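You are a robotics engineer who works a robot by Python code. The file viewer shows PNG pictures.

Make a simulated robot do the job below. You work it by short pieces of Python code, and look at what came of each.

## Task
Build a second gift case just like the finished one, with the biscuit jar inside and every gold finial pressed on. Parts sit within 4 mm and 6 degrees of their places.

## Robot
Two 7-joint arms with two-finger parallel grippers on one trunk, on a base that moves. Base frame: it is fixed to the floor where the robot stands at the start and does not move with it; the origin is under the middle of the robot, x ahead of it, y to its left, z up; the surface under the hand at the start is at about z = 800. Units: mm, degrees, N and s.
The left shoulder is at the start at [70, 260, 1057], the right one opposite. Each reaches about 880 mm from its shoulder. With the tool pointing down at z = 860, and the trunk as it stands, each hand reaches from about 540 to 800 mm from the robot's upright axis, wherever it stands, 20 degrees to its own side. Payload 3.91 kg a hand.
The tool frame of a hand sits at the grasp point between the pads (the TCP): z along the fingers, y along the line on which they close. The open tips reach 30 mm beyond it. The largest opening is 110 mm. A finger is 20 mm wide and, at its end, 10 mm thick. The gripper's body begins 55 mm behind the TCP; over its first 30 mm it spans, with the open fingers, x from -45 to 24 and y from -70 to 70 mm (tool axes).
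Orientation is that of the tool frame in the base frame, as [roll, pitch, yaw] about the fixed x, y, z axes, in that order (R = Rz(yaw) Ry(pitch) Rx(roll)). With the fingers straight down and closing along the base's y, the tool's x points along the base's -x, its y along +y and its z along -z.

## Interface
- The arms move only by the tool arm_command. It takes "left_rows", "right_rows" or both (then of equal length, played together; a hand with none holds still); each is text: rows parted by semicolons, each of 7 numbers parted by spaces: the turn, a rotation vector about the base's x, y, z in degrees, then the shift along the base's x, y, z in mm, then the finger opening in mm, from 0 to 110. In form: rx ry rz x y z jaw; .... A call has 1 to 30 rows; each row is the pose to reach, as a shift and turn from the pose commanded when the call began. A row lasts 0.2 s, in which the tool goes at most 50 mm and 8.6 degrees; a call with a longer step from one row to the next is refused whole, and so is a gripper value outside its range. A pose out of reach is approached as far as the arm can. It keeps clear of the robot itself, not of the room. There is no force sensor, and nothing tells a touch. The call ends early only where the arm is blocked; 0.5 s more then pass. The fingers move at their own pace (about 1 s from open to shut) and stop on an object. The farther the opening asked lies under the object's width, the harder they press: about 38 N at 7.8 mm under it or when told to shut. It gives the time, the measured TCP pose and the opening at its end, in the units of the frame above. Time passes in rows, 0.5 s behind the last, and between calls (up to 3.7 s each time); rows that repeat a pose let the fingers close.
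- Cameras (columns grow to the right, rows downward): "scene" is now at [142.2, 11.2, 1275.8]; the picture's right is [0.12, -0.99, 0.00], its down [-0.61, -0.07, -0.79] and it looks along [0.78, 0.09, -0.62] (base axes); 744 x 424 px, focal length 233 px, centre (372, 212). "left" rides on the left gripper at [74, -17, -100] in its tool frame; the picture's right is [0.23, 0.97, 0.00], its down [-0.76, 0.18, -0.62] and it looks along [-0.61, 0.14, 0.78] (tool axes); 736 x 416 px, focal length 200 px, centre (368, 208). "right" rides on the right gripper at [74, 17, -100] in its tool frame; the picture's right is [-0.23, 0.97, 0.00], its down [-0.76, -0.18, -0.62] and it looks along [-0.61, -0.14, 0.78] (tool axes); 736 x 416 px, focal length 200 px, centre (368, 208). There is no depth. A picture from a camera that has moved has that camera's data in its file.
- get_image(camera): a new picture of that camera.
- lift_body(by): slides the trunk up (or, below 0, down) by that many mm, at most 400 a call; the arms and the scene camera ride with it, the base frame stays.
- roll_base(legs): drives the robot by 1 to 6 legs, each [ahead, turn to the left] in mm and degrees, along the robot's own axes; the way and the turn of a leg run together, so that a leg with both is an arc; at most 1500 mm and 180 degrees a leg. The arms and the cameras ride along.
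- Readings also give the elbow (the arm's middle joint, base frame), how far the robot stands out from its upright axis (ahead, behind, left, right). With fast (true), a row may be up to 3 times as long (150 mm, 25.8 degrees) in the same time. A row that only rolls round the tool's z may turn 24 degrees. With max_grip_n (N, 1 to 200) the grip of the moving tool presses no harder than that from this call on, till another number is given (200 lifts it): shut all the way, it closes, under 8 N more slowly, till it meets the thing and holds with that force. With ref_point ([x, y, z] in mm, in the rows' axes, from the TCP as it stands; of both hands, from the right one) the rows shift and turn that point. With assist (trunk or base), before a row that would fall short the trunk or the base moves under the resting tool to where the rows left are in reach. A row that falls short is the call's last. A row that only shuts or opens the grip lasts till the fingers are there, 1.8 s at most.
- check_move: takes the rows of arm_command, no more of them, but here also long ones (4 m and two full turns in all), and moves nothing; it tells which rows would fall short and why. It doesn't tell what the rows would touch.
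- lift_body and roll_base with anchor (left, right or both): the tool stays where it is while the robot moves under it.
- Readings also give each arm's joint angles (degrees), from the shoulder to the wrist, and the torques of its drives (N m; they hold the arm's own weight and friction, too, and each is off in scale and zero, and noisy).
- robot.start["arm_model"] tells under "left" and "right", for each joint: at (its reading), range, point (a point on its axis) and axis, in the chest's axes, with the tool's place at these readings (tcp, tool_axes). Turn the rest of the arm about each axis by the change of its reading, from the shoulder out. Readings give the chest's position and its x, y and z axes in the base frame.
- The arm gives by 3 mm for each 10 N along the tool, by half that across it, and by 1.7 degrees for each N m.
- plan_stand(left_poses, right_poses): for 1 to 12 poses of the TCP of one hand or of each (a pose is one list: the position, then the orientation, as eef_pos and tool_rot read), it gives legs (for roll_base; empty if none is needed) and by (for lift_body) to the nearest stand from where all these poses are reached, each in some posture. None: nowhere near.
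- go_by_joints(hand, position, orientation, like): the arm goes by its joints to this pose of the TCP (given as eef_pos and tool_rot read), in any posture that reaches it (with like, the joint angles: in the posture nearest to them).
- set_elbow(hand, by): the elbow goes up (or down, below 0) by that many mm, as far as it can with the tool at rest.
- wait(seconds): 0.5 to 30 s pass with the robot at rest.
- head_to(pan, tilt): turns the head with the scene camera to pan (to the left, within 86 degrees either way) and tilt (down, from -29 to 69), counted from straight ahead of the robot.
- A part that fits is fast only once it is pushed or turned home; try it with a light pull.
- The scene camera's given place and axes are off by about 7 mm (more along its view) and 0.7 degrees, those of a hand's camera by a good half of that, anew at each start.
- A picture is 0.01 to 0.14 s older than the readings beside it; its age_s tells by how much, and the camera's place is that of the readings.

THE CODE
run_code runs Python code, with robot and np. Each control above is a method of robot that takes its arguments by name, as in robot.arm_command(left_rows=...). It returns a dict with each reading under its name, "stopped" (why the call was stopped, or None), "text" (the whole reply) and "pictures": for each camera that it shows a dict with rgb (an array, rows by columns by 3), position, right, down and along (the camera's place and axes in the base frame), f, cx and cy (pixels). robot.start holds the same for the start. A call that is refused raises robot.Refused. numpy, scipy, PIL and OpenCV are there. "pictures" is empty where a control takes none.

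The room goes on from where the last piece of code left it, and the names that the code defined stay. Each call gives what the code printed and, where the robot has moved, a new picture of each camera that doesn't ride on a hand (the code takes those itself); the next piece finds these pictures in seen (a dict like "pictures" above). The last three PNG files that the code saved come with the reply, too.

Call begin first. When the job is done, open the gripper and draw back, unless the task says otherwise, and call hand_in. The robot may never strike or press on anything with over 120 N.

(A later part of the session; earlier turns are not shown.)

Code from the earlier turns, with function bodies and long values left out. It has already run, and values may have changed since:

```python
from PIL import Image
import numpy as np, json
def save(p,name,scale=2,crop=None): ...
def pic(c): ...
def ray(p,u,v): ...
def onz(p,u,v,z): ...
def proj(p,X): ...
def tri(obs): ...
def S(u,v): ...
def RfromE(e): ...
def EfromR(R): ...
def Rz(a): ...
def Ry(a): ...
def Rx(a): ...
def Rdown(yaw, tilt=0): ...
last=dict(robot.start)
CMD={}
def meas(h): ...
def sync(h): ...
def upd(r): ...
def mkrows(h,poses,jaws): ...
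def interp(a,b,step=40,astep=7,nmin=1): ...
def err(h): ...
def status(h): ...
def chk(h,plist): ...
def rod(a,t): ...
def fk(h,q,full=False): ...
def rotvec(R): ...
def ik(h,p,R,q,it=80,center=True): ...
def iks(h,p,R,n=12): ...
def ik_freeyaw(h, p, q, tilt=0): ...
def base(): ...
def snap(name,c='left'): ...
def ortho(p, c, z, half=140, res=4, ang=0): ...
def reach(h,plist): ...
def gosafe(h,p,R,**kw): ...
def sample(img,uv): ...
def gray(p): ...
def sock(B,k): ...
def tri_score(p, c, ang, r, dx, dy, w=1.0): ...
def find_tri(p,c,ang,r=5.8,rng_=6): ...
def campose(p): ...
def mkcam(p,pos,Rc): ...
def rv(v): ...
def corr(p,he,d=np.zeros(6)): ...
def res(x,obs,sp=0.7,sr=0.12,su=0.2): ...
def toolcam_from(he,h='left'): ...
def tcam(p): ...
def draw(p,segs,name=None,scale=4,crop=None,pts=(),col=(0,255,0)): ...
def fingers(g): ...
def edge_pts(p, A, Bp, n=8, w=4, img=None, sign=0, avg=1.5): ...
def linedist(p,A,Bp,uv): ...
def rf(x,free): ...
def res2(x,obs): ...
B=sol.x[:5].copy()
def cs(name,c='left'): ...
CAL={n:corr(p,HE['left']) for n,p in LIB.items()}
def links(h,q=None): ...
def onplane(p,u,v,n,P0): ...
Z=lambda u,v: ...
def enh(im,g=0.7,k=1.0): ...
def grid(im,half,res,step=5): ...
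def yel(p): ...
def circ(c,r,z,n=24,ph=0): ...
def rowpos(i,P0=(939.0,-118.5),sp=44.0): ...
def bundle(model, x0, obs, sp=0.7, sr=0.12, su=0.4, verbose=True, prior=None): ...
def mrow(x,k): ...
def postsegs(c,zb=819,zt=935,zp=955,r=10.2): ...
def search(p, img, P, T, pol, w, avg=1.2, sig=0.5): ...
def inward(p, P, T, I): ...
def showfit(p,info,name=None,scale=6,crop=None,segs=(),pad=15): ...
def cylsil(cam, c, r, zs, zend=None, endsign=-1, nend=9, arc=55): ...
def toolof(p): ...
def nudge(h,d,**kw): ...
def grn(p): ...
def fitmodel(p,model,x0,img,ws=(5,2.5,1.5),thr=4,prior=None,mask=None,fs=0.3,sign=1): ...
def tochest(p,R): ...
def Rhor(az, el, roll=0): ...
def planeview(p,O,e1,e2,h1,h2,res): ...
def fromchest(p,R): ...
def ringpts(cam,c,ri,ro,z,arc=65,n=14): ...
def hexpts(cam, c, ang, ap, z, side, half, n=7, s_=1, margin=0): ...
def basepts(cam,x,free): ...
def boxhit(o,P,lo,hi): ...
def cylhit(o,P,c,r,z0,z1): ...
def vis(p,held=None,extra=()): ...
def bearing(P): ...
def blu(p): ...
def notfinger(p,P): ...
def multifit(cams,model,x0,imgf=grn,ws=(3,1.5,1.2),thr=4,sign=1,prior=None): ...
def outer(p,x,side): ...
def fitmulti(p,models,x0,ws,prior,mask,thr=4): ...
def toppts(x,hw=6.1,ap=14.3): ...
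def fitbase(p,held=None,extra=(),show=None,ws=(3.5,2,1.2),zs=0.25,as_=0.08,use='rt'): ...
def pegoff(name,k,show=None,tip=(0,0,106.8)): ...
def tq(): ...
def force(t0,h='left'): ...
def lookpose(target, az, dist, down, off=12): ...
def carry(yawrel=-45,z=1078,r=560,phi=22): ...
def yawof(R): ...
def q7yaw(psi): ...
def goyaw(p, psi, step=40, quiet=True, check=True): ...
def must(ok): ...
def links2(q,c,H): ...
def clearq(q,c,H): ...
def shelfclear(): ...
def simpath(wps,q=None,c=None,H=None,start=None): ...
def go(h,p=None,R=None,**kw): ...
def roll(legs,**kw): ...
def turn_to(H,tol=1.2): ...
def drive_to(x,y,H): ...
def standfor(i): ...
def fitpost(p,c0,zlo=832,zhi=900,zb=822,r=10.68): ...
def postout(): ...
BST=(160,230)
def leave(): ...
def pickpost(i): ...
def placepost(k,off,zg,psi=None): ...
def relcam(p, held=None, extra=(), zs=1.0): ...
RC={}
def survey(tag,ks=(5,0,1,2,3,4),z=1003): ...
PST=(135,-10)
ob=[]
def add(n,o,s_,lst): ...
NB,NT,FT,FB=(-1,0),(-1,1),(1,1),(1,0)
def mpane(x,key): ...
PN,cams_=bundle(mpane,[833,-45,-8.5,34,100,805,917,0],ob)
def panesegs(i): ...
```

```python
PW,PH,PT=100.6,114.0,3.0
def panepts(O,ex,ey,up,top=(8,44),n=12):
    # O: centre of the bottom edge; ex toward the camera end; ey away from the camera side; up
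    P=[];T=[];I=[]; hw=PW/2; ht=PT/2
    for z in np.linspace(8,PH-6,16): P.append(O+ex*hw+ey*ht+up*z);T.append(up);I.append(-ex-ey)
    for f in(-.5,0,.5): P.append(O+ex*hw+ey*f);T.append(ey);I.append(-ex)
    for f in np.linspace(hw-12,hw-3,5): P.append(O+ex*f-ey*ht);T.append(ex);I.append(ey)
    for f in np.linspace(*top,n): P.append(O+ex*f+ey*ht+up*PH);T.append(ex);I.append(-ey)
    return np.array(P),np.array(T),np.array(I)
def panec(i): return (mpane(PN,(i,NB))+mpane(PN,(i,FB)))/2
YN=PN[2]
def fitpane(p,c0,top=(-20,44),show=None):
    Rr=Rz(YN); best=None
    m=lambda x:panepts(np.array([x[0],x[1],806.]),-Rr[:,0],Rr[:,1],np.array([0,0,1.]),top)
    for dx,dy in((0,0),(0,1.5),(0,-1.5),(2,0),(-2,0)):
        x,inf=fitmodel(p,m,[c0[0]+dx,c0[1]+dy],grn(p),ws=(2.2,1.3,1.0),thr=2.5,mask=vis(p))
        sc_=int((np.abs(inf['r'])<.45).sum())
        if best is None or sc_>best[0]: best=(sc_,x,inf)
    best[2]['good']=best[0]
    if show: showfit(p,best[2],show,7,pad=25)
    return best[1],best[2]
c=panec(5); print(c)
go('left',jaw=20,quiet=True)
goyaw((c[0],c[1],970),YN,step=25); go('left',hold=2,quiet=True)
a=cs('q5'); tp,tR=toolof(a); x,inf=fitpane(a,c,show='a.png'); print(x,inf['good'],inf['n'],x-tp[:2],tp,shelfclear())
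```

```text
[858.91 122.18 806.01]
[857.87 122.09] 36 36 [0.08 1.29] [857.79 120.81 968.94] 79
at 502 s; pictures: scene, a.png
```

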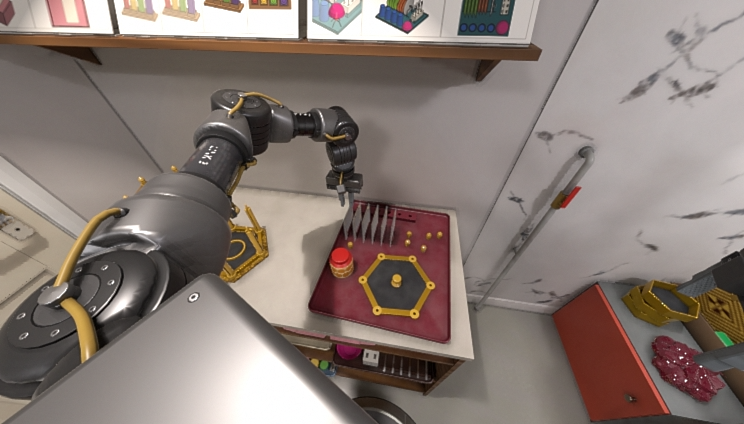

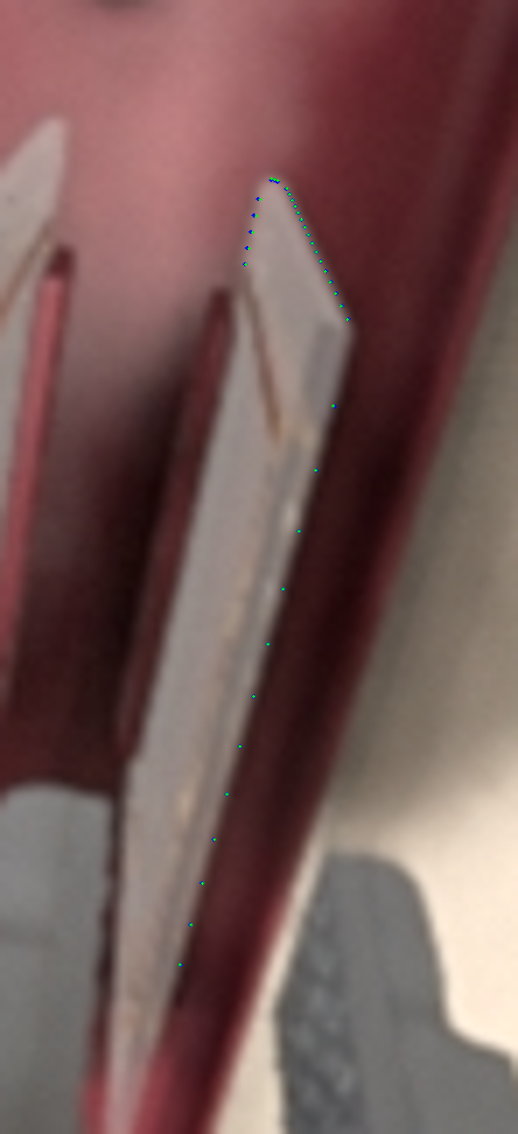

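```python
def grippane(i):
    c=panec(i); n='q%d'%i
    for z in(935,905,None):
        a=cs(n+str(z)); tp,tR=toolof(a); x,inf=fitpane(a,c,top=(-20,44) if tp[2]>950 else (18,44)); d=x-tp[:2]; print(n,x,inf['good'],inf['n'],'off',d,tp[2].round(1))
        if np.linalg.norm(x-c[:2])>4 or inf['good']<22: showfit(a,inf,'a.png',6,pad=25); raise RuntimeError('pane fit')
        if z is not None: must(go('left',p=CMD['left'][0]+[d[0]*.85,d[1]*.85,z-tp[2]],step=12,hold=2,quiet=True))
    if np.abs(d).max()>0.8: nudge('left',(d[0]*.7,d[1]*.7,0),hold=2,quiet=True)
    go('left',jaw=0,hold=2,quiet=True)
    a=cs(n+'g'); tp,tR=toolof(a); x,inf=fitpane(a,tp,top=(18,44)); off=tR.T@np.r_[x-tp[:2],0]
    zg=(tp[2]+meas('left')[0][2])/2; print('gap',last['left_finger_gap'],'in tool',off[:2],'z',zg,inf['good'],inf['n'])
    i1=showfit(a,inf,None,5,crop=(330,30,510,260))
    t0=tq(); nudge('left',(0,0,8),step=4,hold=1,quiet=True); print('F',force(t0)); nudge('left',(0,0,42),step=8,hold=1,quiet=True); b=cs(n+'l')
    Image.fromarray(np.hstack([i1,draw(b,[],scale=5,crop=(330,30,510,260))])).save('a.png')
    return off,zg
off,zg=grippane(5)
```

```text
q5 [857.85 122.09] 36 36 off [0.06 1.28] 968.9
q5 [857.11 122.98] 36 36 off [-0.52 -0.58] 934.3
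q5 [857.35 122.51] 27 36 off [ 0.09 -1.6 ] 907.7
gap 2.3 in tool [-0.11 -0.24] z 906.1236859257455 32 35
F [-0.17  0.01  2.53]
at 509 s; pictures: scene, a.png
```

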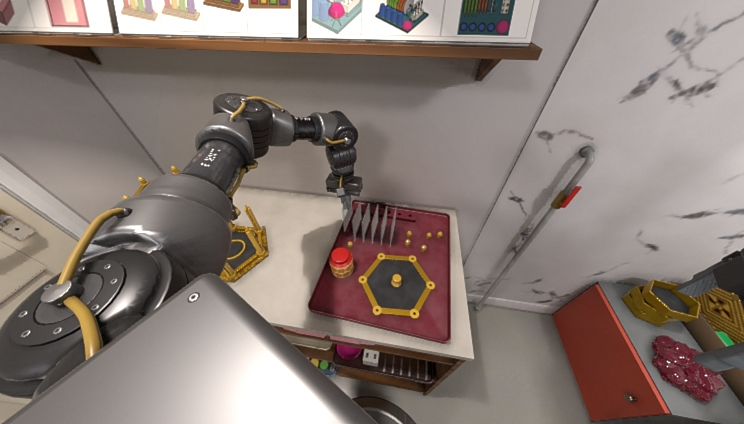

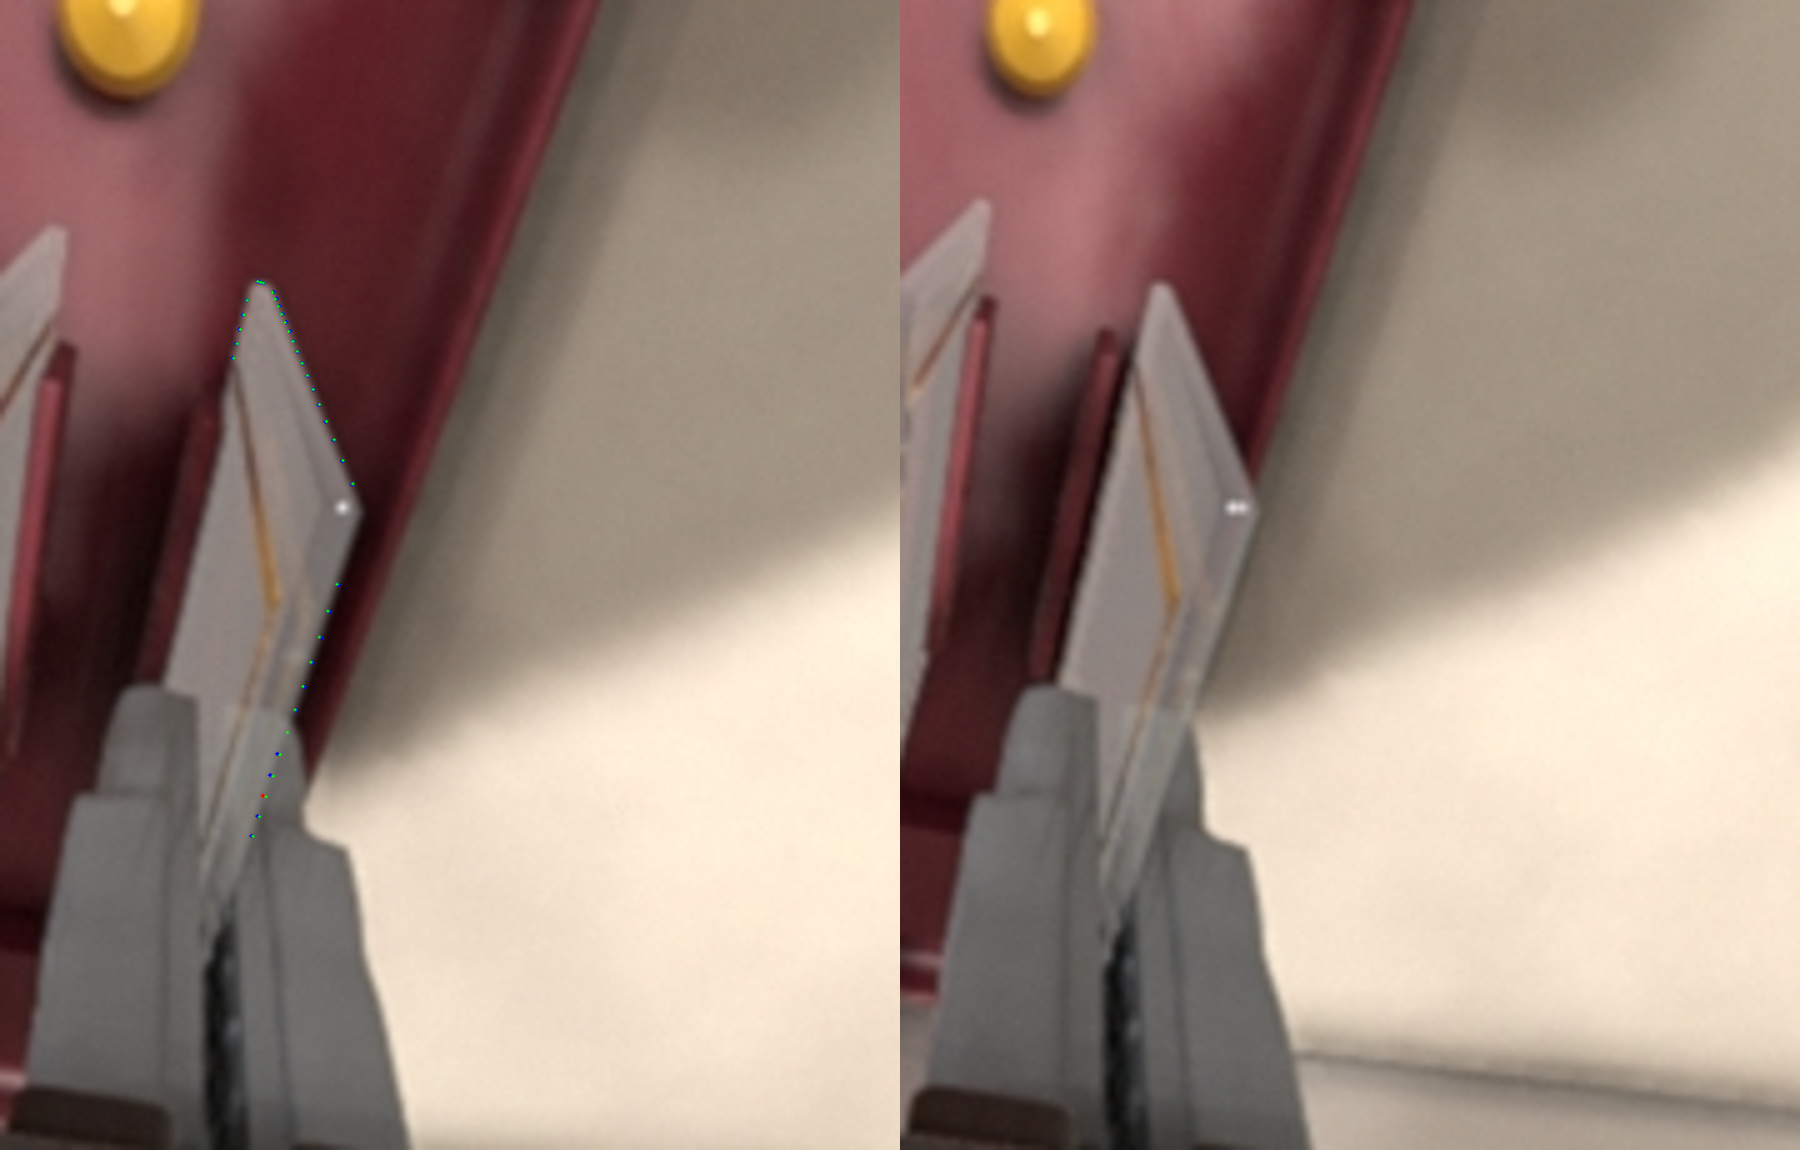

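```python
POFF={0:(.9,.85),1:(1.0,.6),2:(.75,1.2),3:(.75,-.65),4:(.35,.65),5:(.65,1.15)}
def postxy(k):
    k%=6; return sock(B,k)+Rz(B[3]+60*k)@[*POFF[k],0]
def slot(j):
    a,b=postxy(j),postxy(j+1); d=a-b; return (a+b)/2,np.degrees(np.arctan2(d[1],d[0]))
def paneout():
    p=CMD['left'][0]
    must(gosafe('left',(p[0],p[1],1035),CMD['left'][1],step=25,quiet=True)); print('shelf',shelfclear())
    goyaw((760,p[1],1040),-35,step=30); goyaw((720,p[1],1078),-60,step=30)
    P,R=carry(); goyaw(P,base()[1]-45)
paneout()
q0=np.array(last['left_joint angles'])
for j in range(6):
    c,psi=slot(j); st=BST; b=np.degrees(np.arctan2(c[1]-st[1],c[0]-st[0])); r_=np.hypot(c[1]-st[1],c[0]-st[0]); out=[]
    for phi in(22,30,38):
        H=b-phi; cc=np.array([*st,1315]); s0=(cc+Rz(H)@[519,210,1078-1315],Rdown(H-45)); ps=(psi-H+200+110)%360-310+H
        mid=(s0[0]/2+np.r_[c[:2],1070]/2,Rdown((ps+H-45)/2))
        o=simpath([mid,((c[0],c[1],1068),Rdown(psi)),((c[0],c[1],927),Rdown(psi))],q0,cc,H,s0); out.append((phi,o[:2],float(o[2]),int(o[3][6])))
    print(j,c,round(psi,1),int(r_),out)
```

```text
shelf 35
0 [820.46 525.45 827.26] -92.8 723 [(22, (22, 9), 0.0, 42), (30, (15, 12), 0.0, 46), (38, (10, 13), 0.0, 48)]
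1 [776.35 610.55 827.26] -32.6 724 [(22, (51, 15), 0.0, 89), (30, (46, 15), 0.0, 94), (38, (42, 14), 0.0, 98)]
2 [681.01 615.77 827.26] 27.0 648 [(22, (126, 11), 0.0, 155), (30, (124, 8), 0.0, 160), (38, (117, 4), 0.0, 163)]
3 [629.59 535.43 827.26] 87.0 560 [(22, (171, 2), 0.0, -113), (30, (137, 4), 0.0, -113), (38, (113, 5), 0.0, -113)]
4 [673.2  449.79 827.26] 147.2 558 [(22, (127, 9), 0.0, -46), (30, (105, 10), 0.0, -45), (38, (93, 10), 0.0, -43)]
5 [768.72 445.04 827.26] -152.8 645 [(22, (55, 10), 0.0, 3), (30, (49, 10), 0.0, 5), (38, (41, 10), 0.0, 5)]
at 514 s; pictures: scene
```

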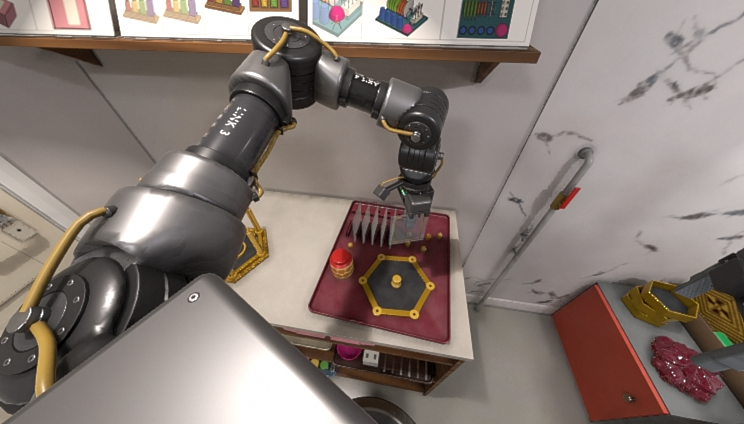

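```python
PANES=set()
def panehit(o,P):
    hid=np.zeros(len(P),bool)
    for j in PANES:
        c,psi=slot(j); Rr=Rz(psi); hid|=boxhit((o-c)@Rr,(P-c)@Rr,(-52,-3,0),(52,3,116))
    return hid
def paneoff(name,j,show=None):
    a=cs(name); zb=PZ[1]; q=relcam(a,((-53,-3.5,-20),(53,3.5,zb+2)),(panehit,),zs=.6); RC[name]=q; tp,tR=toolof(q); c,psi=slot(j)
    bot=tp+tR@[PZ[0],0,zb]; d=c-bot; Rr=Rz(psi); dl=Rr.T@d
    m=meas('left'); d2=Rr.T@(c-(m[0]+m[1]@[PZ[0],0,zb]))
    print('fit',q['fit'],'| along,across',dl[:2],'reading',d2[:2],'bottom z %.1f'%bot[2],'dyaw %.2f'%((psi-yawof(tR)+180)%360-180),'cmd z %.1f'%CMD['left'][0][2])
    return d,bot[2],(psi-yawof(tR)+180)%360-180
def paneview(name,j,scale=7,crop=(340,40,450,160)):
    q=RC[name]; tp,tR=toolof(q); segs=[]
    for k in(j+1,): segs+=[circ(postxy(k),10.4,941),circ(postxy(k),3,959)]
    O=tp+tR@[PZ[0],0,PZ[1]]
    segs+=[[O+tR@v for v in([20,-1.5,0],[PW/2,-1.5,0],[PW/2,1.5,0],[PW/2,1.5,-80])]]
    return np.hstack([draw(q,[],None,scale,crop),draw(q,segs,None,scale,crop)])
def panehover(j,off,zg,phi=25):
    global PZ
    PZ=(off[0],zg-806.0); c,psi=slot(j)
    drive_to(*BST,np.degrees(np.arctan2(c[1]-BST[1],c[0]-BST[0]))-phi)
    T=c[:2]-(Rdown(psi)@[PZ[0],0,0])[:2]
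    goyaw((*T,PZ[1]+974),psi,step=30); go('left',hold=3,quiet=True); print('shelf',shelfclear(),last['left_joint angles'])
    return paneoff('w%d'%j,j)
d,zb,dy=panehover(1,off,zg)
Image.fromarray(paneview('w1',1)).save('a.png'); save(RC['w1'],'b.png')
```

```text
stand (array([ 163. ,  229.8, 1310.6]), np.float64(7.891871006881169)) shelf 151
shelf 44 [106.3, 18.8, -127.7, 60.6, -68.7, 28.9, 91.7]
fit (array([ 0.23, -0.61, -0.76,  0.09]), 82, 0.1) | along,across [3.67 2.53] reading [2.03 1.86] bottom z 977.6 dyaw 0.07 cmd z 1074.1
at 528 s; pictures: scene, a.png, b.png
```

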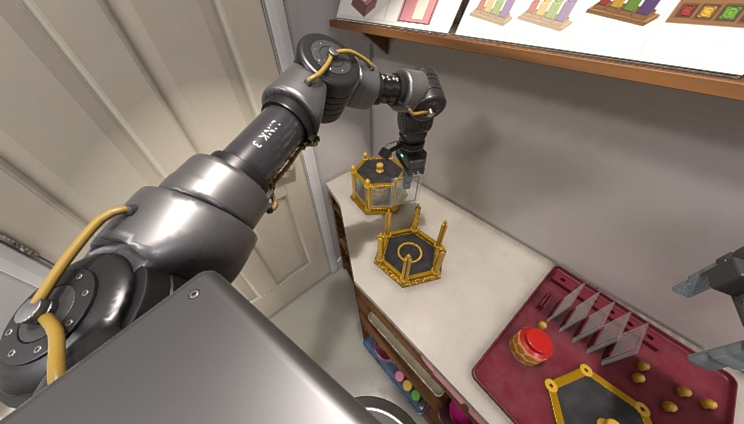

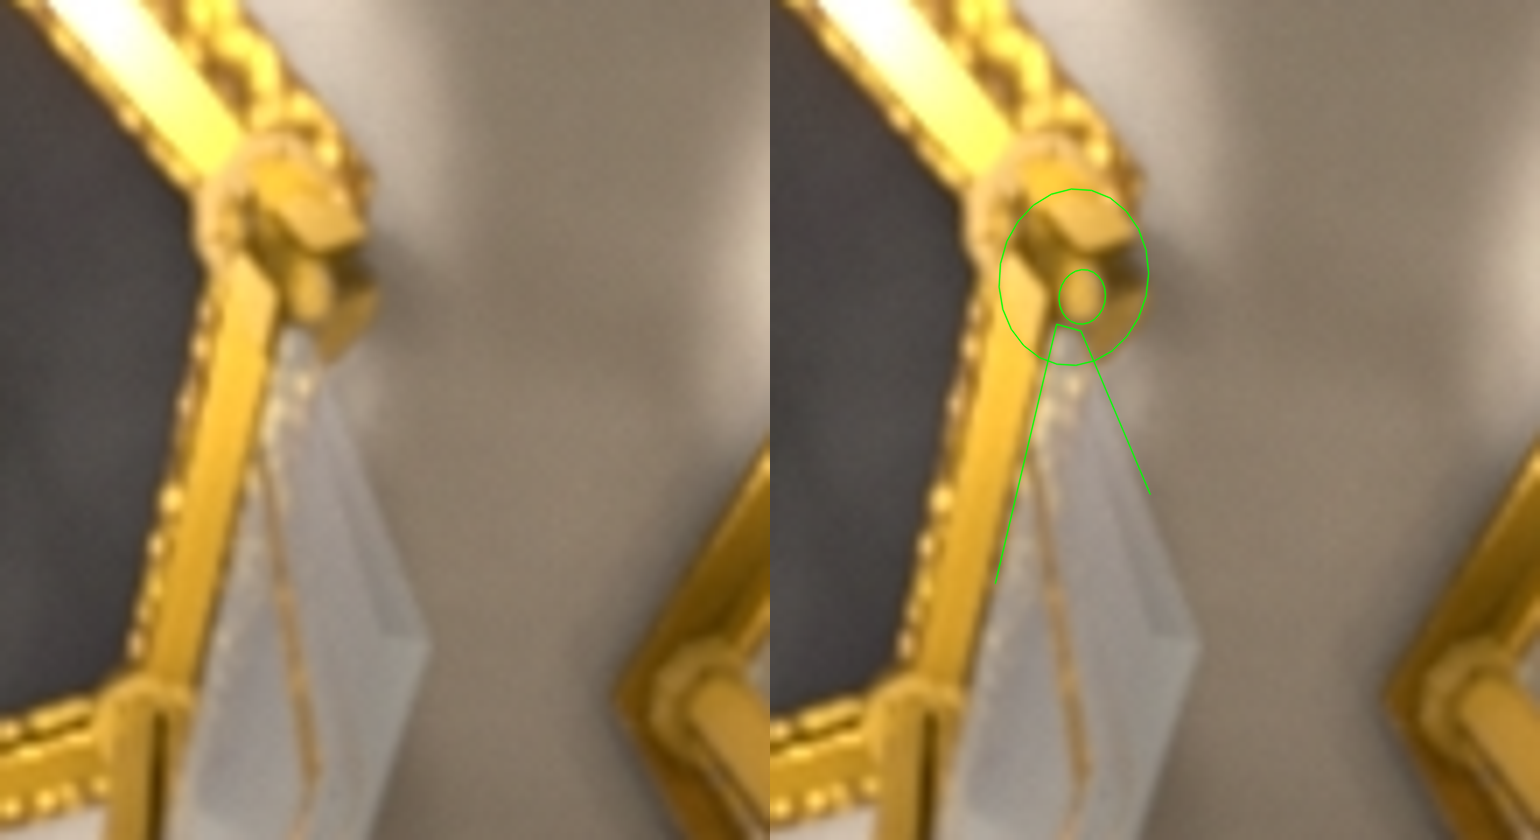

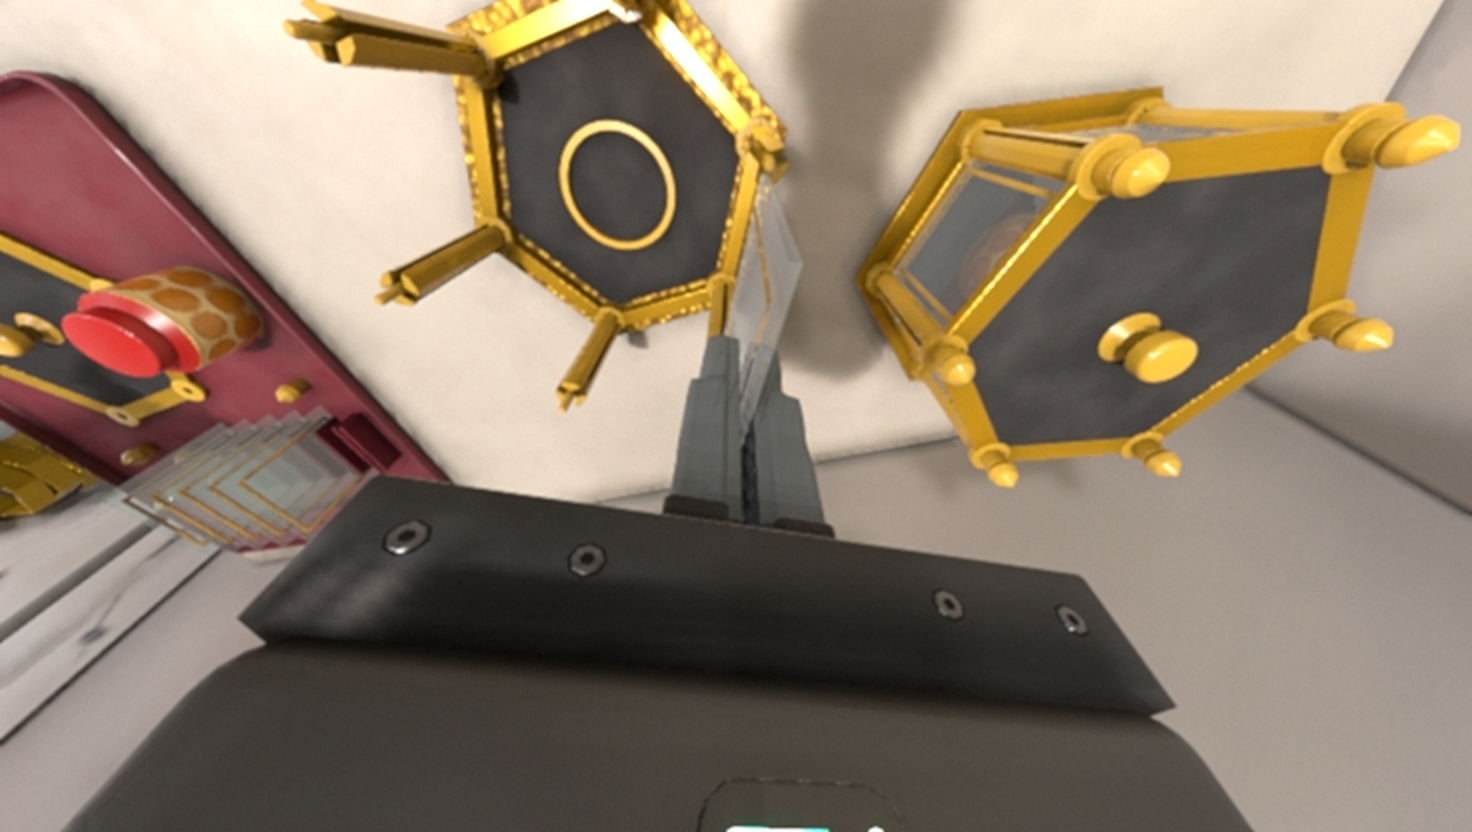

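```python
def panestep(j,d,zb,z,gain=.9,dy=0,step=4):
    R=Rz(dy)@CMD['left'][1] if abs(dy)>.15 else None
    must(go('left',p=CMD['left'][0]+[d[0]*gain,d[1]*gain,z-zb],R=R,step=step,hold=2,quiet=True))
    return paneoff('w%d'%j,j)
j=1
d,zb,dy=panestep(j,d,zb,967)
d,zb,dy=panestep(j,d,zb,963,.8)
t0=tq()
d,zb,dy=panestep(j,d,zb,954,.8); print(force(t0))
d,zb,dy=panestep(j,d,zb,946,.8); print(force(t0))
Image.fromarray(paneview('w1',1,10,(345,45,425,135))).save('a.png')
```

```text
fit (array([ 0.79, -1.36, -0.87,  0.08]), 82, 0.1) | along,across [-0.92 -0.9 ] reading [-2.22  0.33] bottom z 965.6 dyaw 0.04 cmd z 1063.6
fit (array([-0.49,  0.12, -0.2 ,  0.  ]), 82, 0.11) | along,across [-1.2  -0.32] reading [-1.82 -0.84] bottom z 962.4 dyaw 0.05 cmd z 1060.9
fit (array([ 0.48,  1.17, -0.56, -0.01]), 81, 0.1) | along,across [ 0.17 -0.56] reading [-0.84 -0.33] bottom z 953.4 dyaw 0.01 cmd z 1052.5
[-0.52 -0.55 -0.79]
fit (array([ 1.18,  1.07, -1.64,  0.04]), 81, 0.1) | along,across [-1.07  0.43] reading [-3.05 -1.15] bottom z 946.5 dyaw 0.07 cmd z 1045.1
[ 0.16 -0.29 -0.8 ]
at 532 s; pictures: scene, a.png
```

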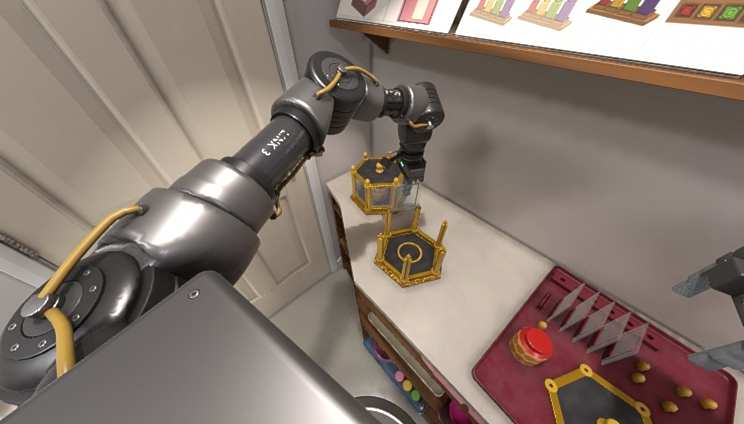

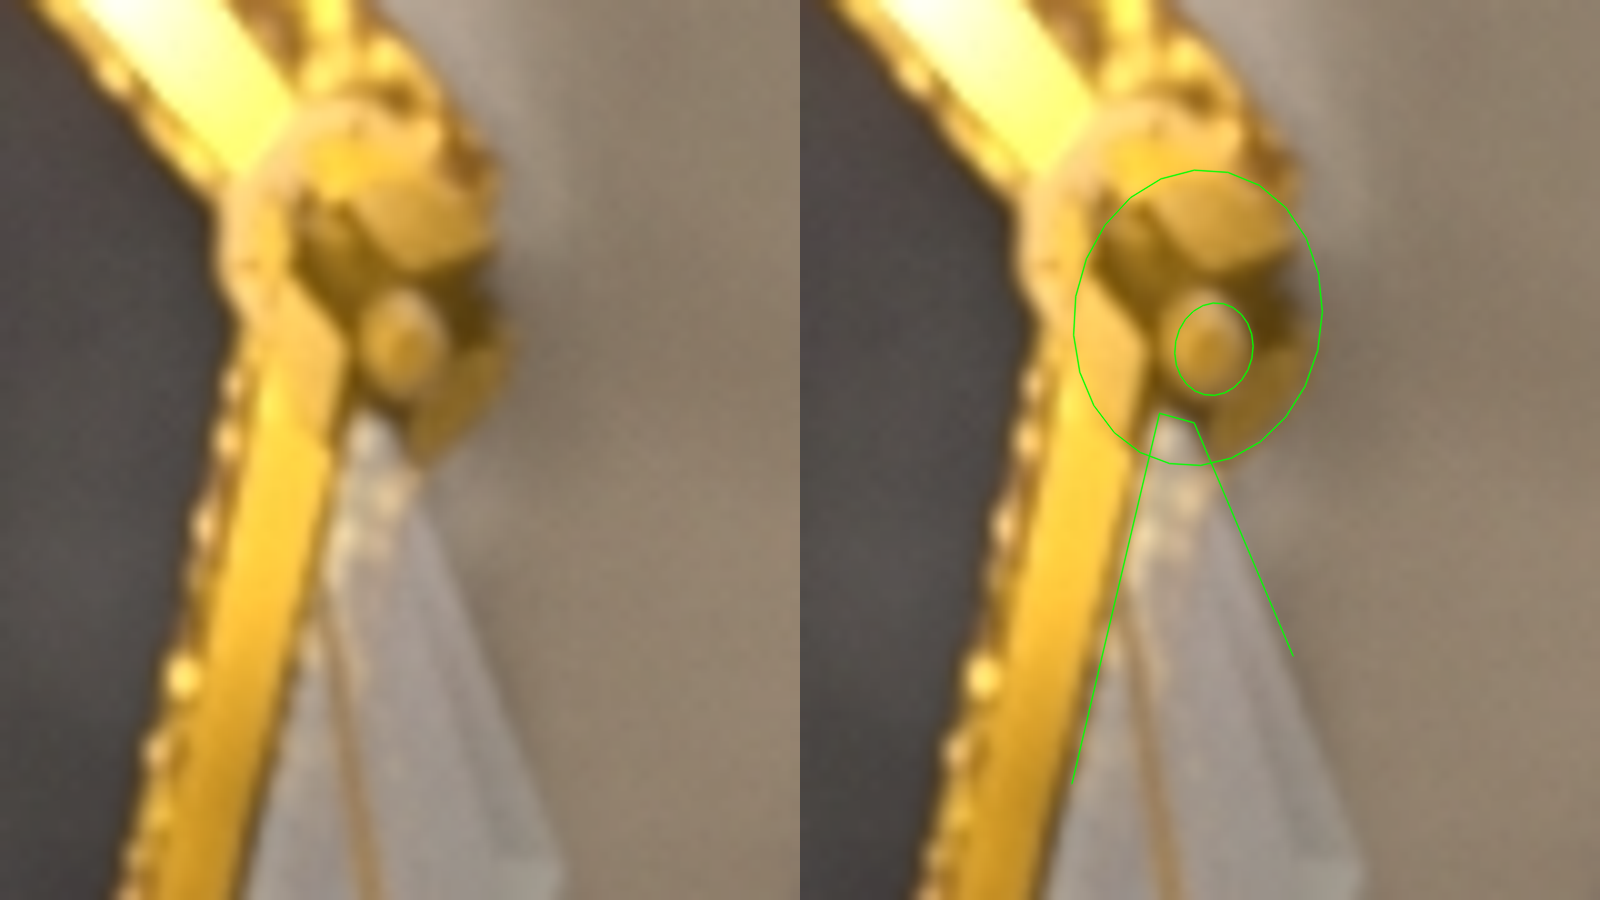

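```python
def panedown(j,d,zb,zs,t0):
    for z in zs:
        d,zb,dy=panestep(j,d,zb,z,.6,step=3 if z>925 else 5); F=force(t0); print('    F',F)
        if zb-z>3 and F[2]<-4 or np.linalg.norm(F)>10: print('RESISTANCE'); return d,zb,False
    return d,zb,True
d,zb,ok=panedown(1,d*[1,1,1],zb,(940,935,928,915),t0)
Image.fromarray(paneview('w1',1,7,(335,45,460,185))).save('a.png')
```

```text
fit (array([ 0.36,  1.54, -0.72,  0.1 ]), 81, 0.1) | along,across [-0.51 -0.42] reading [-1.81 -0.12] bottom z 940.8 dyaw 0.06 cmd z 1038.6
    F [-0.15  0.26 -0.9 ]
fit (array([ 0.81,  1.08, -1.6 ,  0.03]), 81, 0.1) | along,across [ 0.09 -0.01] reading [-0.67 -0.22] bottom z 934.4 dyaw 0.01 cmd z 1032.8
    F [-0.43 -0.54 -1.21]
fit (array([0.72, 1.09, 0.03, 0.06]), 80, 0.1) | along,across [0.79 0.37] reading [-0.66 -0.81] bottom z 927.8 dyaw 0.04 cmd z 1026.4
    F [-0.51 -0.14  0.48]
fit (array([ 0.92,  0.58, -0.62,  0.08]), 79, 0.1) | along,across [-0.95 -0.79] reading [-2.22 -1.33] bottom z 914.5 dyaw 0.02 cmd z 1013.6
    F [-0.36  0.33 -0.54]
at 536 s; pictures: scene, a.png
```

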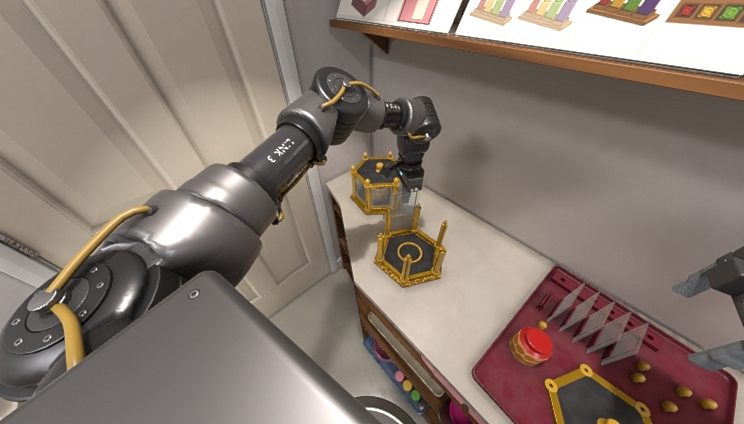

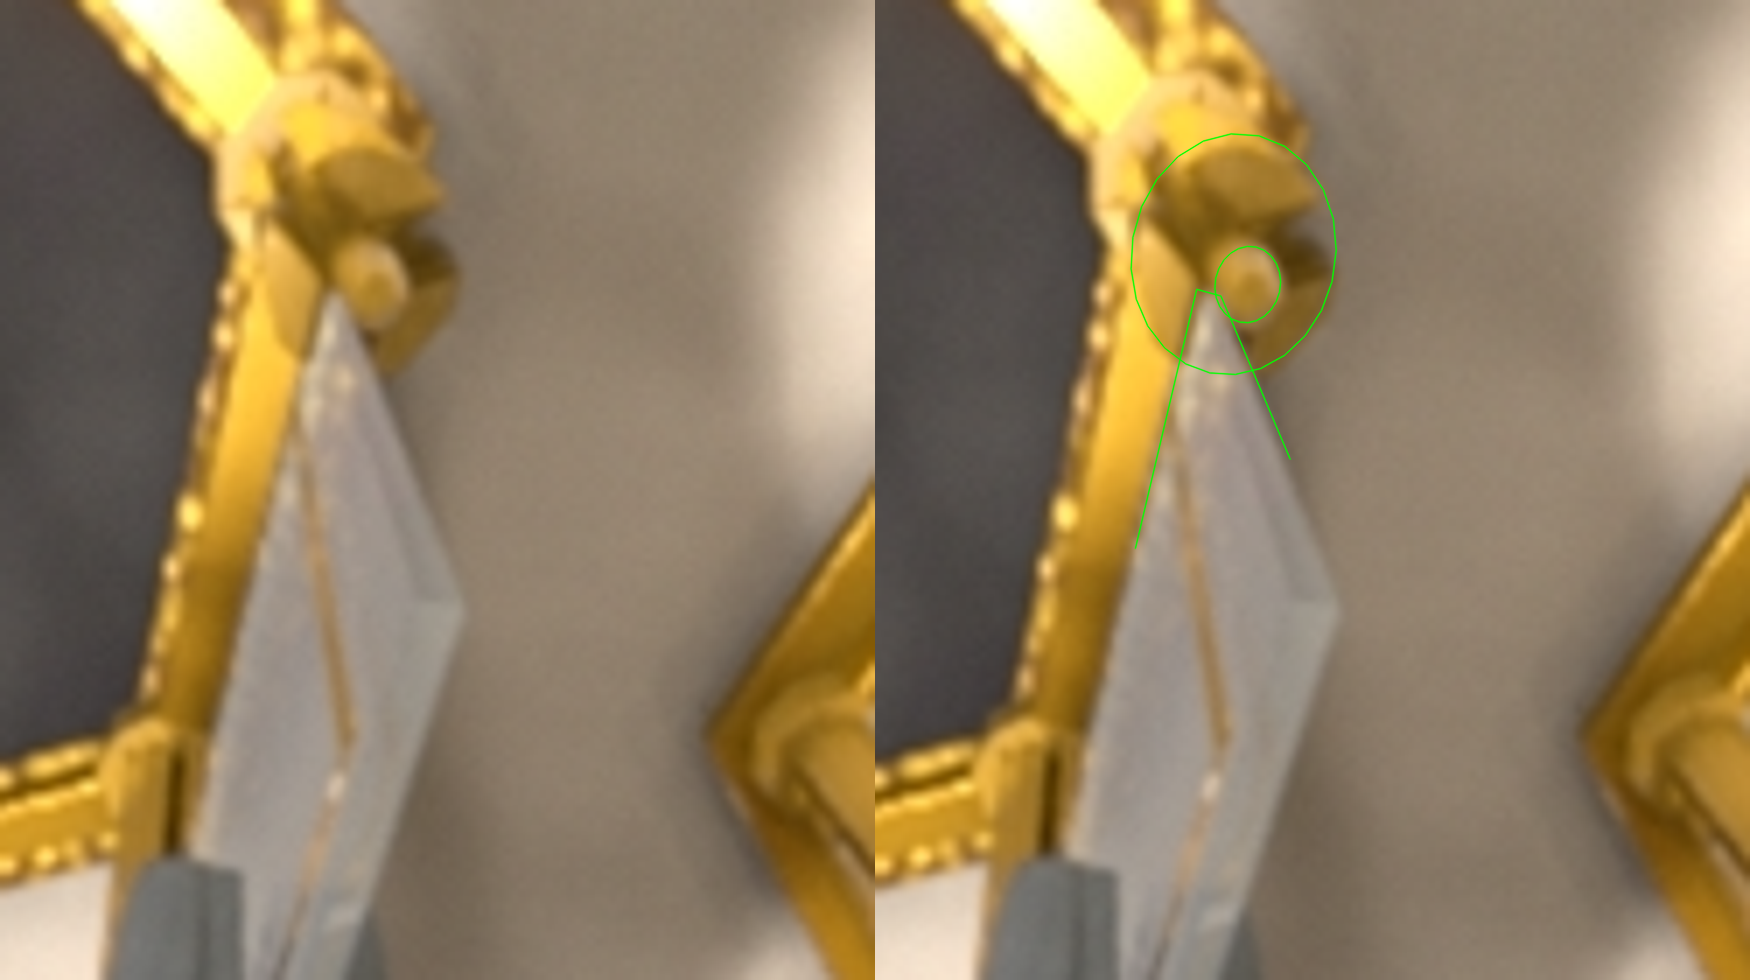

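```python
def panefinish(j,d,zb,t0):
    d,zb,ok=panedown(j,d,zb,(895,875,855,838,830),t0); assert ok
    nudge('left',(0,0,824.5-zb),step=2,hold=2,quiet=True); d,zb,dy=paneoff('w%d'%j,j); print('    F',force(t0))
    i1=draw(RC['w%d'%j],[],None,4,(300,10,510,260))
    if not 824<zb<830.5: Image.fromarray(i1).save('b.png'); raise RuntimeError('pane height')
    nudge('left',(0,0,1.5),hold=1,quiet=True)
    go('left',jaw=22,hold=2,quiet=True)
    p=CMD['left'][0]; must(go('left',p=(p[0],p[1],1005),step=15,hold=2,quiet=True)); PANES.add(j)
    q=relcam(cs('wu%d'%j),None,(panehit,)); RC['wu%d'%j]=q; c,psi=slot(j); Rr=Rz(psi)
    segs=[[c+Rr@v for v in([-PW/2,0,0],[PW/2,0,0],[PW/2,0,PH],[-PW/2,0,PH],[-PW/2,0,0])]]
    Image.fromarray(np.hstack([i1,draw(q,segs,None,4,(280,10,490,260))])).save('b.png')
panefinish(1,d,zb,t0)
```

```text
fit (array([ 0.67,  2.72,  0.22, -0.02]), 78, 0.1) | along,across [0.89 0.57] reading [-0.52  0.47] bottom z 894.7 dyaw 0.05 cmd z 994.1
    F [-0.92 -0.49  0.54]
fit (array([ 0.52,  0.27, -0.07,  0.02]), 78, 0.1) | along,across [-0.62  0.52] reading [-1.61  0.13] bottom z 875.4 dyaw 0.10 cmd z 974.4
    F [-0.63 -0.31  0.69]
fit (array([ 0.  ,  0.27, -0.7 ,  0.08]), 75, 0.1) | along,across [ 0.71 -0.74] reading [ 0.68 -1.8 ] bottom z 854.3 dyaw 0.12 cmd z 954.0
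    F [-0.55 -0.1  -1.16]
fit (array([0.72, 0.58, 0.87, 0.19]), 71, 0.1) | along,across [-0.33 -0.47] reading [-0.5  -1.35] bottom z 837.6 dyaw 0.21 cmd z 937.7
    F [-0.41  0.83 -0.57]
fit (array([ 1.23,  0.69, -0.56,  0.12]), 71, 0.1) | along,across [-0.14 -0.21] reading [-0.89 -1.02] bottom z 830.9 dyaw 0.13 cmd z 930.1
    F [-0.25  0.05 -2.04]
fit (array([0.76, 0.58, 1.6 , 0.21]), 71, 0.1) | along,across [-0.15  0.14] reading [-0.63 -0.93] bottom z 827.5 dyaw 0.14 cmd z 923.7
    F [ 0.98 -0.15 -7.48]
at 547 s; pictures: scene, b.png
```

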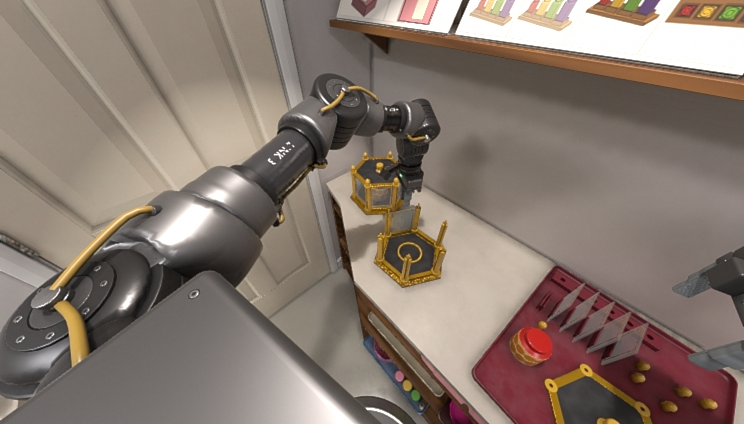

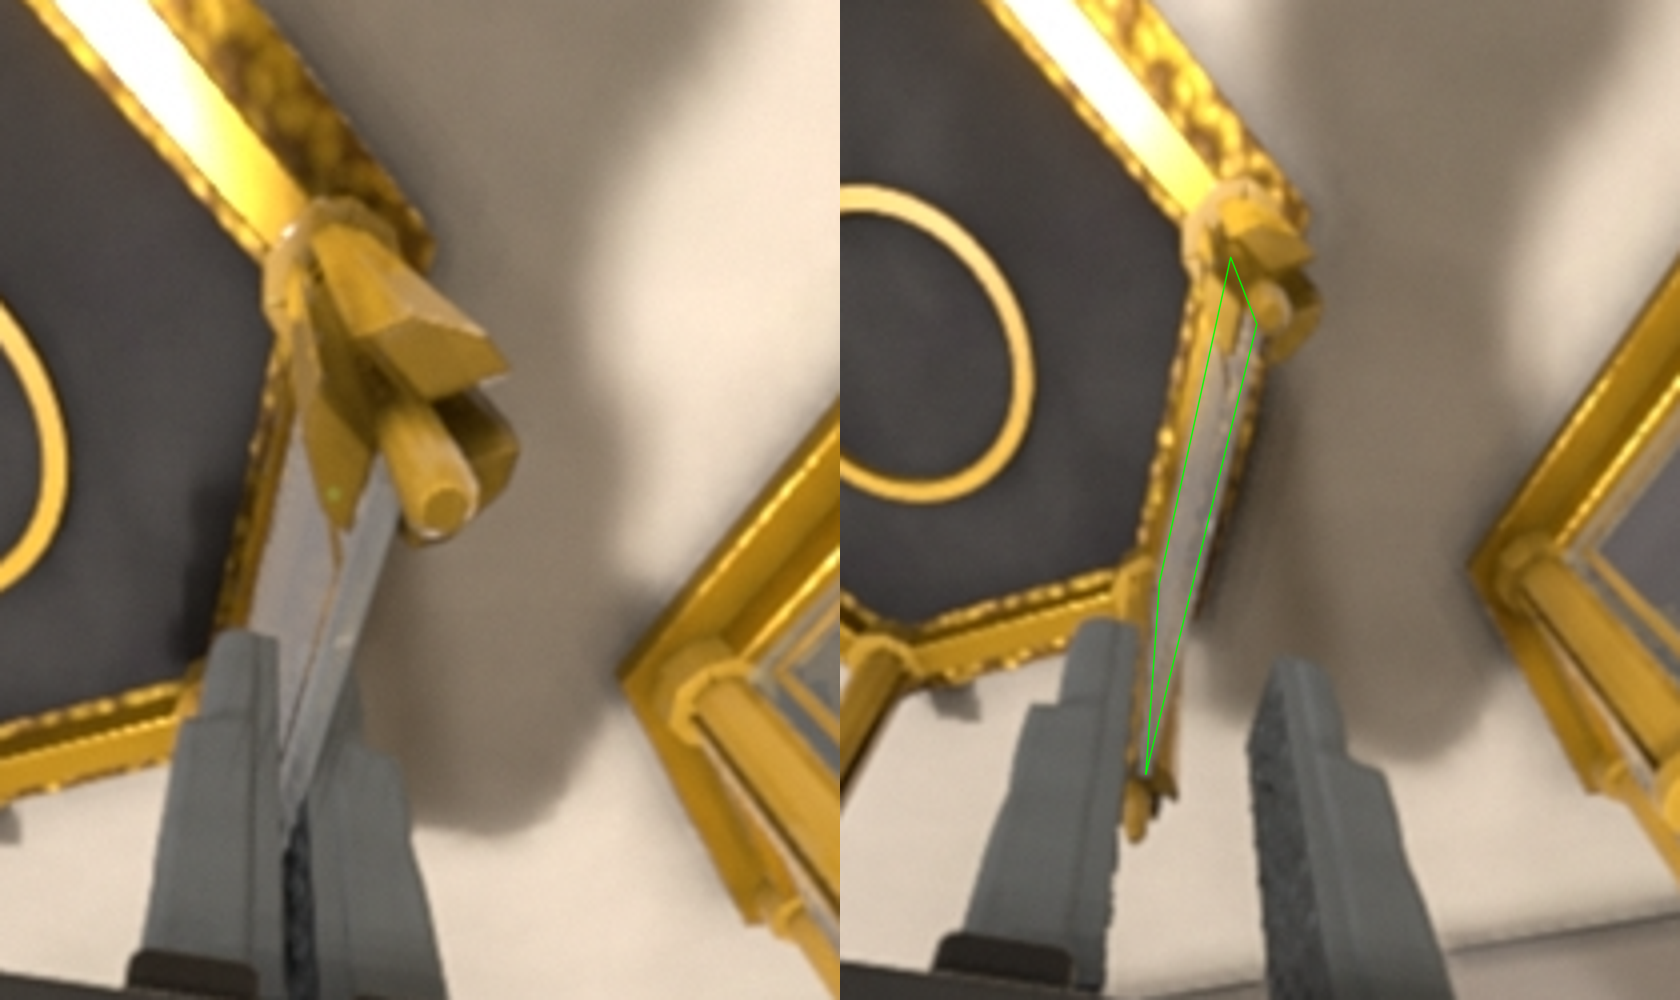

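```python
def fetchpane(i):
    leave(); c=panec(i); st=(135,-10) if i>=3 else (125,-70)
    drive_to(*st,np.degrees(np.arctan2(c[1]-st[1],c[0]-st[0]))-33)
    go('left',jaw=20,quiet=True)
    goyaw((770,c[1],1020),-35,step=30)
    goyaw((c[0],c[1],972),YN,step=25); go('left',hold=3,quiet=True); print('shelf',shelfclear(),last['left_joint angles'])
    off,zg=grippane(i)
    assert 1.5<last['left_finger_gap']<3.3 and np.abs(off[:2]).max()<2.5
    paneout(); return off,zg
def insertpane(j,off,zg,phi=25):
    d,zb,dy=panehover(j,off,zg,phi); assert np.linalg.norm(d[:2])<7
    d,zb,dy=panestep(j,d,zb,968,.85,dy)
    for it in range(4):
        d,zb,dy=panestep(j,d,zb,964,.7)
        if np.linalg.norm(d[:2])<1.0: break
    t0=tq()
    for z in(955,947):
        d,zb,dy=panestep(j,d,zb,z,.7,step=3); F=force(t0)
        if zb-z>3 and F[2]<-4: raise RuntimeError('on pin')
    for it in range(3):
        if np.linalg.norm(d[:2])<0.8: break
        d,zb,dy=panestep(j,d,zb,945.5,.7)
    Image.fromarray(paneview('w%d'%j,j,7,(345,45,425,135))).save('c.png')
    d,zb,ok=panedown(j,d,zb,(940,935,928,915),t0); assert ok
    panefinish(j,d,zb,t0)
off,zg=fetchpane(4); insertpane(0,off,zg,22)
```

```text
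stand (array([ 130.3,  -13.8, 1311.5]), np.float64(-26.193505042178284)) shelf 85
shelf 81 [93.7, 37.3, -119.3, 67.2, -65.9, 13.0, 139.6]
q4 [853.45  88.03] 31 36 off [-0.56 -2.38] 971.0
q4 [852.23  88.93] 28 31 off [-1.08 -0.02] 934.4
q4 [852.88  88.42] 28 36 off [0.59 0.11] 905.0
gap 2.2 in tool [-0.23 -0.14] z 905.0320812508295 30 35
F [-0.21  0.41  0.78]
shelf 37
stand (array([ 162.,  231., 1310.]), np.float64(1.8223025365658527)) shelf 129
shelf 16 [106.4, 15.2, -132.0, 58.4, -64.7, 32.6, 40.4]
fit (array([ 0.64, -0.26, -0.91, -0.02]), 82, 0.18) | along,across [0.22 0.66] reading [0.19 0.3 ] bottom z 973.8 dyaw -0.36 cmd z 1073.0
fit (array([ 1.65,  0.43, -1.6 ,  0.  ]), 81, 0.19) | along,across [-1.11 -0.36] reading [-0.  -1.3] bottom z 969.3 dyaw 0.24 cmd z 1067.2
fit (array([ 1.78,  0.03, -0.58, -0.02]), 81, 0.17) | along,across [ 0.6  -1.44] reading [ 0.61 -1.57] bottom z 963.5 dyaw 0.14 cmd z 1061.9
fit (array([ 0.31,  0.74, -0.56,  0.05]), 81, 0.19) | along,across [-1.07 -0.74] reading [-0.43 -0.72] bottom z 963.8 dyaw 0.24 cmd z 1062.4
fit (array([ 1.08, -0.09, -1.99, -0.04]), 81, 0.18) | along,across [0.35 1.18] reading [-0.41  0.89] bottom z 964.6 dyaw 0.20 cmd z 1062.7
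fit (array([-0.17,  1.24,  0.18,  0.02]), 81, 0.11) | along,across [ 0.16 -0.81] reading [ 0.16 -2.59] bottom z 963.9 dyaw 0.20 cmd z 1062.1
fit (array([ 0.54,  0.16, -0.25,  0.  ]), 81, 0.19) | along,across [-0.57  0.96] reading [-0.77 -0.03] bottom z 954.0 dyaw 0.18 cmd z 1053.3
fit (array([ 0.57,  0.55, -0.61, -0.03]), 81, 0.19) | along,across [ 1.09 -0.07] reading [ 0.28 -0.98] bottom z 948.9 dyaw 0.13 cmd z 1046.3
fit (array([ 1.76, -0.26, -0.71, -0.06]), 80, 0.11) | along,across [-1.22  0.  ] reading [-1.   -1.35] bottom z 945.6 dyaw 0.06 cmd z 1042.9
fit (array([ 0.57,  1.39, -0.97, -0.05]), 81, 0.18) | along,across [-0.72 -0.11] reading [-0.7  -1.43] bottom z 945.0 dyaw 0.11 cmd z 1042.8
fit (array([ 0.92, -0.72, -0.95, -0.07]), 81, 0.11) | along,across [0.53 0.27] reading [ 0.26 -0.58] bottom z 939.5 dyaw 0.13 cmd z 1037.7
    F [-0.17 -0.42 -0.92]
fit (array([ 1.43, -0.37,  0.41,  0.01]), 81, 0.14) | along,across [ 0.17 -0.72] reading [ 0.65 -2.27] bottom z 935.8 dyaw 0.17 cmd z 1033.2
    F [ 0.21 -0.24 -0.07]
fit (array([ 0.95, -0.01,  0.04, -0.04]), 80, 0.11) | along,across [-0.04  0.11] reading [-0.02 -0.9 ] bottom z 926.8 dyaw 0.11 cmd z 1025.4
    F [-0.45  0.    1.26]
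fit (array([ 2.  ,  0.46, -0.95, -0.03]), 78, 0.11) | along,across [-1.6  -0.03] reading [-2.13 -0.9 ] bottom z 915.5 dyaw 0.13 cmd z 1013.6
    F [ 0.26 -0.14 -0.2 ]
fit (array([ 1.88,  1.21, -0.32, -0.09]), 77, 0.1) | along,across [-0.06  0.5 ] reading [ 0.06 -0.49] bottom z 894.5 dyaw 0.11 cmd z 993.1
    F [-0.12  0.58  0.61]
fit (array([ 0.95,  0.17, -0.88, -0.09]), 76, 0.1) | along,across [0.85 0.96] reading [ 1.78 -0.91] bottom z 875.0 dyaw 0.13 cmd z 973.5
    F [ 0.62 -0.29 -1.28]
fit (array([ 0.45, -0.42,  0.11,  0.03]), 76, 0.1) | along,across [0.35 0.35] reading [ 1.11 -1.64] bottom z 854.2 dyaw 0.24 cmd z 953.5
    F [0.07 0.23 0.99]
fit (array([ 0.07,  0.73, -1.07,  0.2 ]), 73, 0.1) | along,across [ 0.76 -0.35] reading [ 0.45 -2.2 ] bottom z 839.4 dyaw 0.36 cmd z 937.3
    F [ 0.46 -0.15  0.11]
fit (array([0.93, 0.26, 0.21, 0.2 ]), 68, 0.1) | along,across [ 0.17 -0.45] reading [ 1.52 -1.65] bottom z 829.8 dyaw 0.39 cmd z 927.9
    F [1.14 0.17 0.89]
fit (array([ 1.15,  0.58, -0.18,  0.09]), 70, 0.1) | along,across [ 0.26 -0.28] reading [ 0.29 -1.69] bottom z 826.9 dyaw 0.24 cmd z 922.5
    F [-0.05 -0.97 -6.06]
at 614 s; pictures: scene, a.png, c.png, b.png
```

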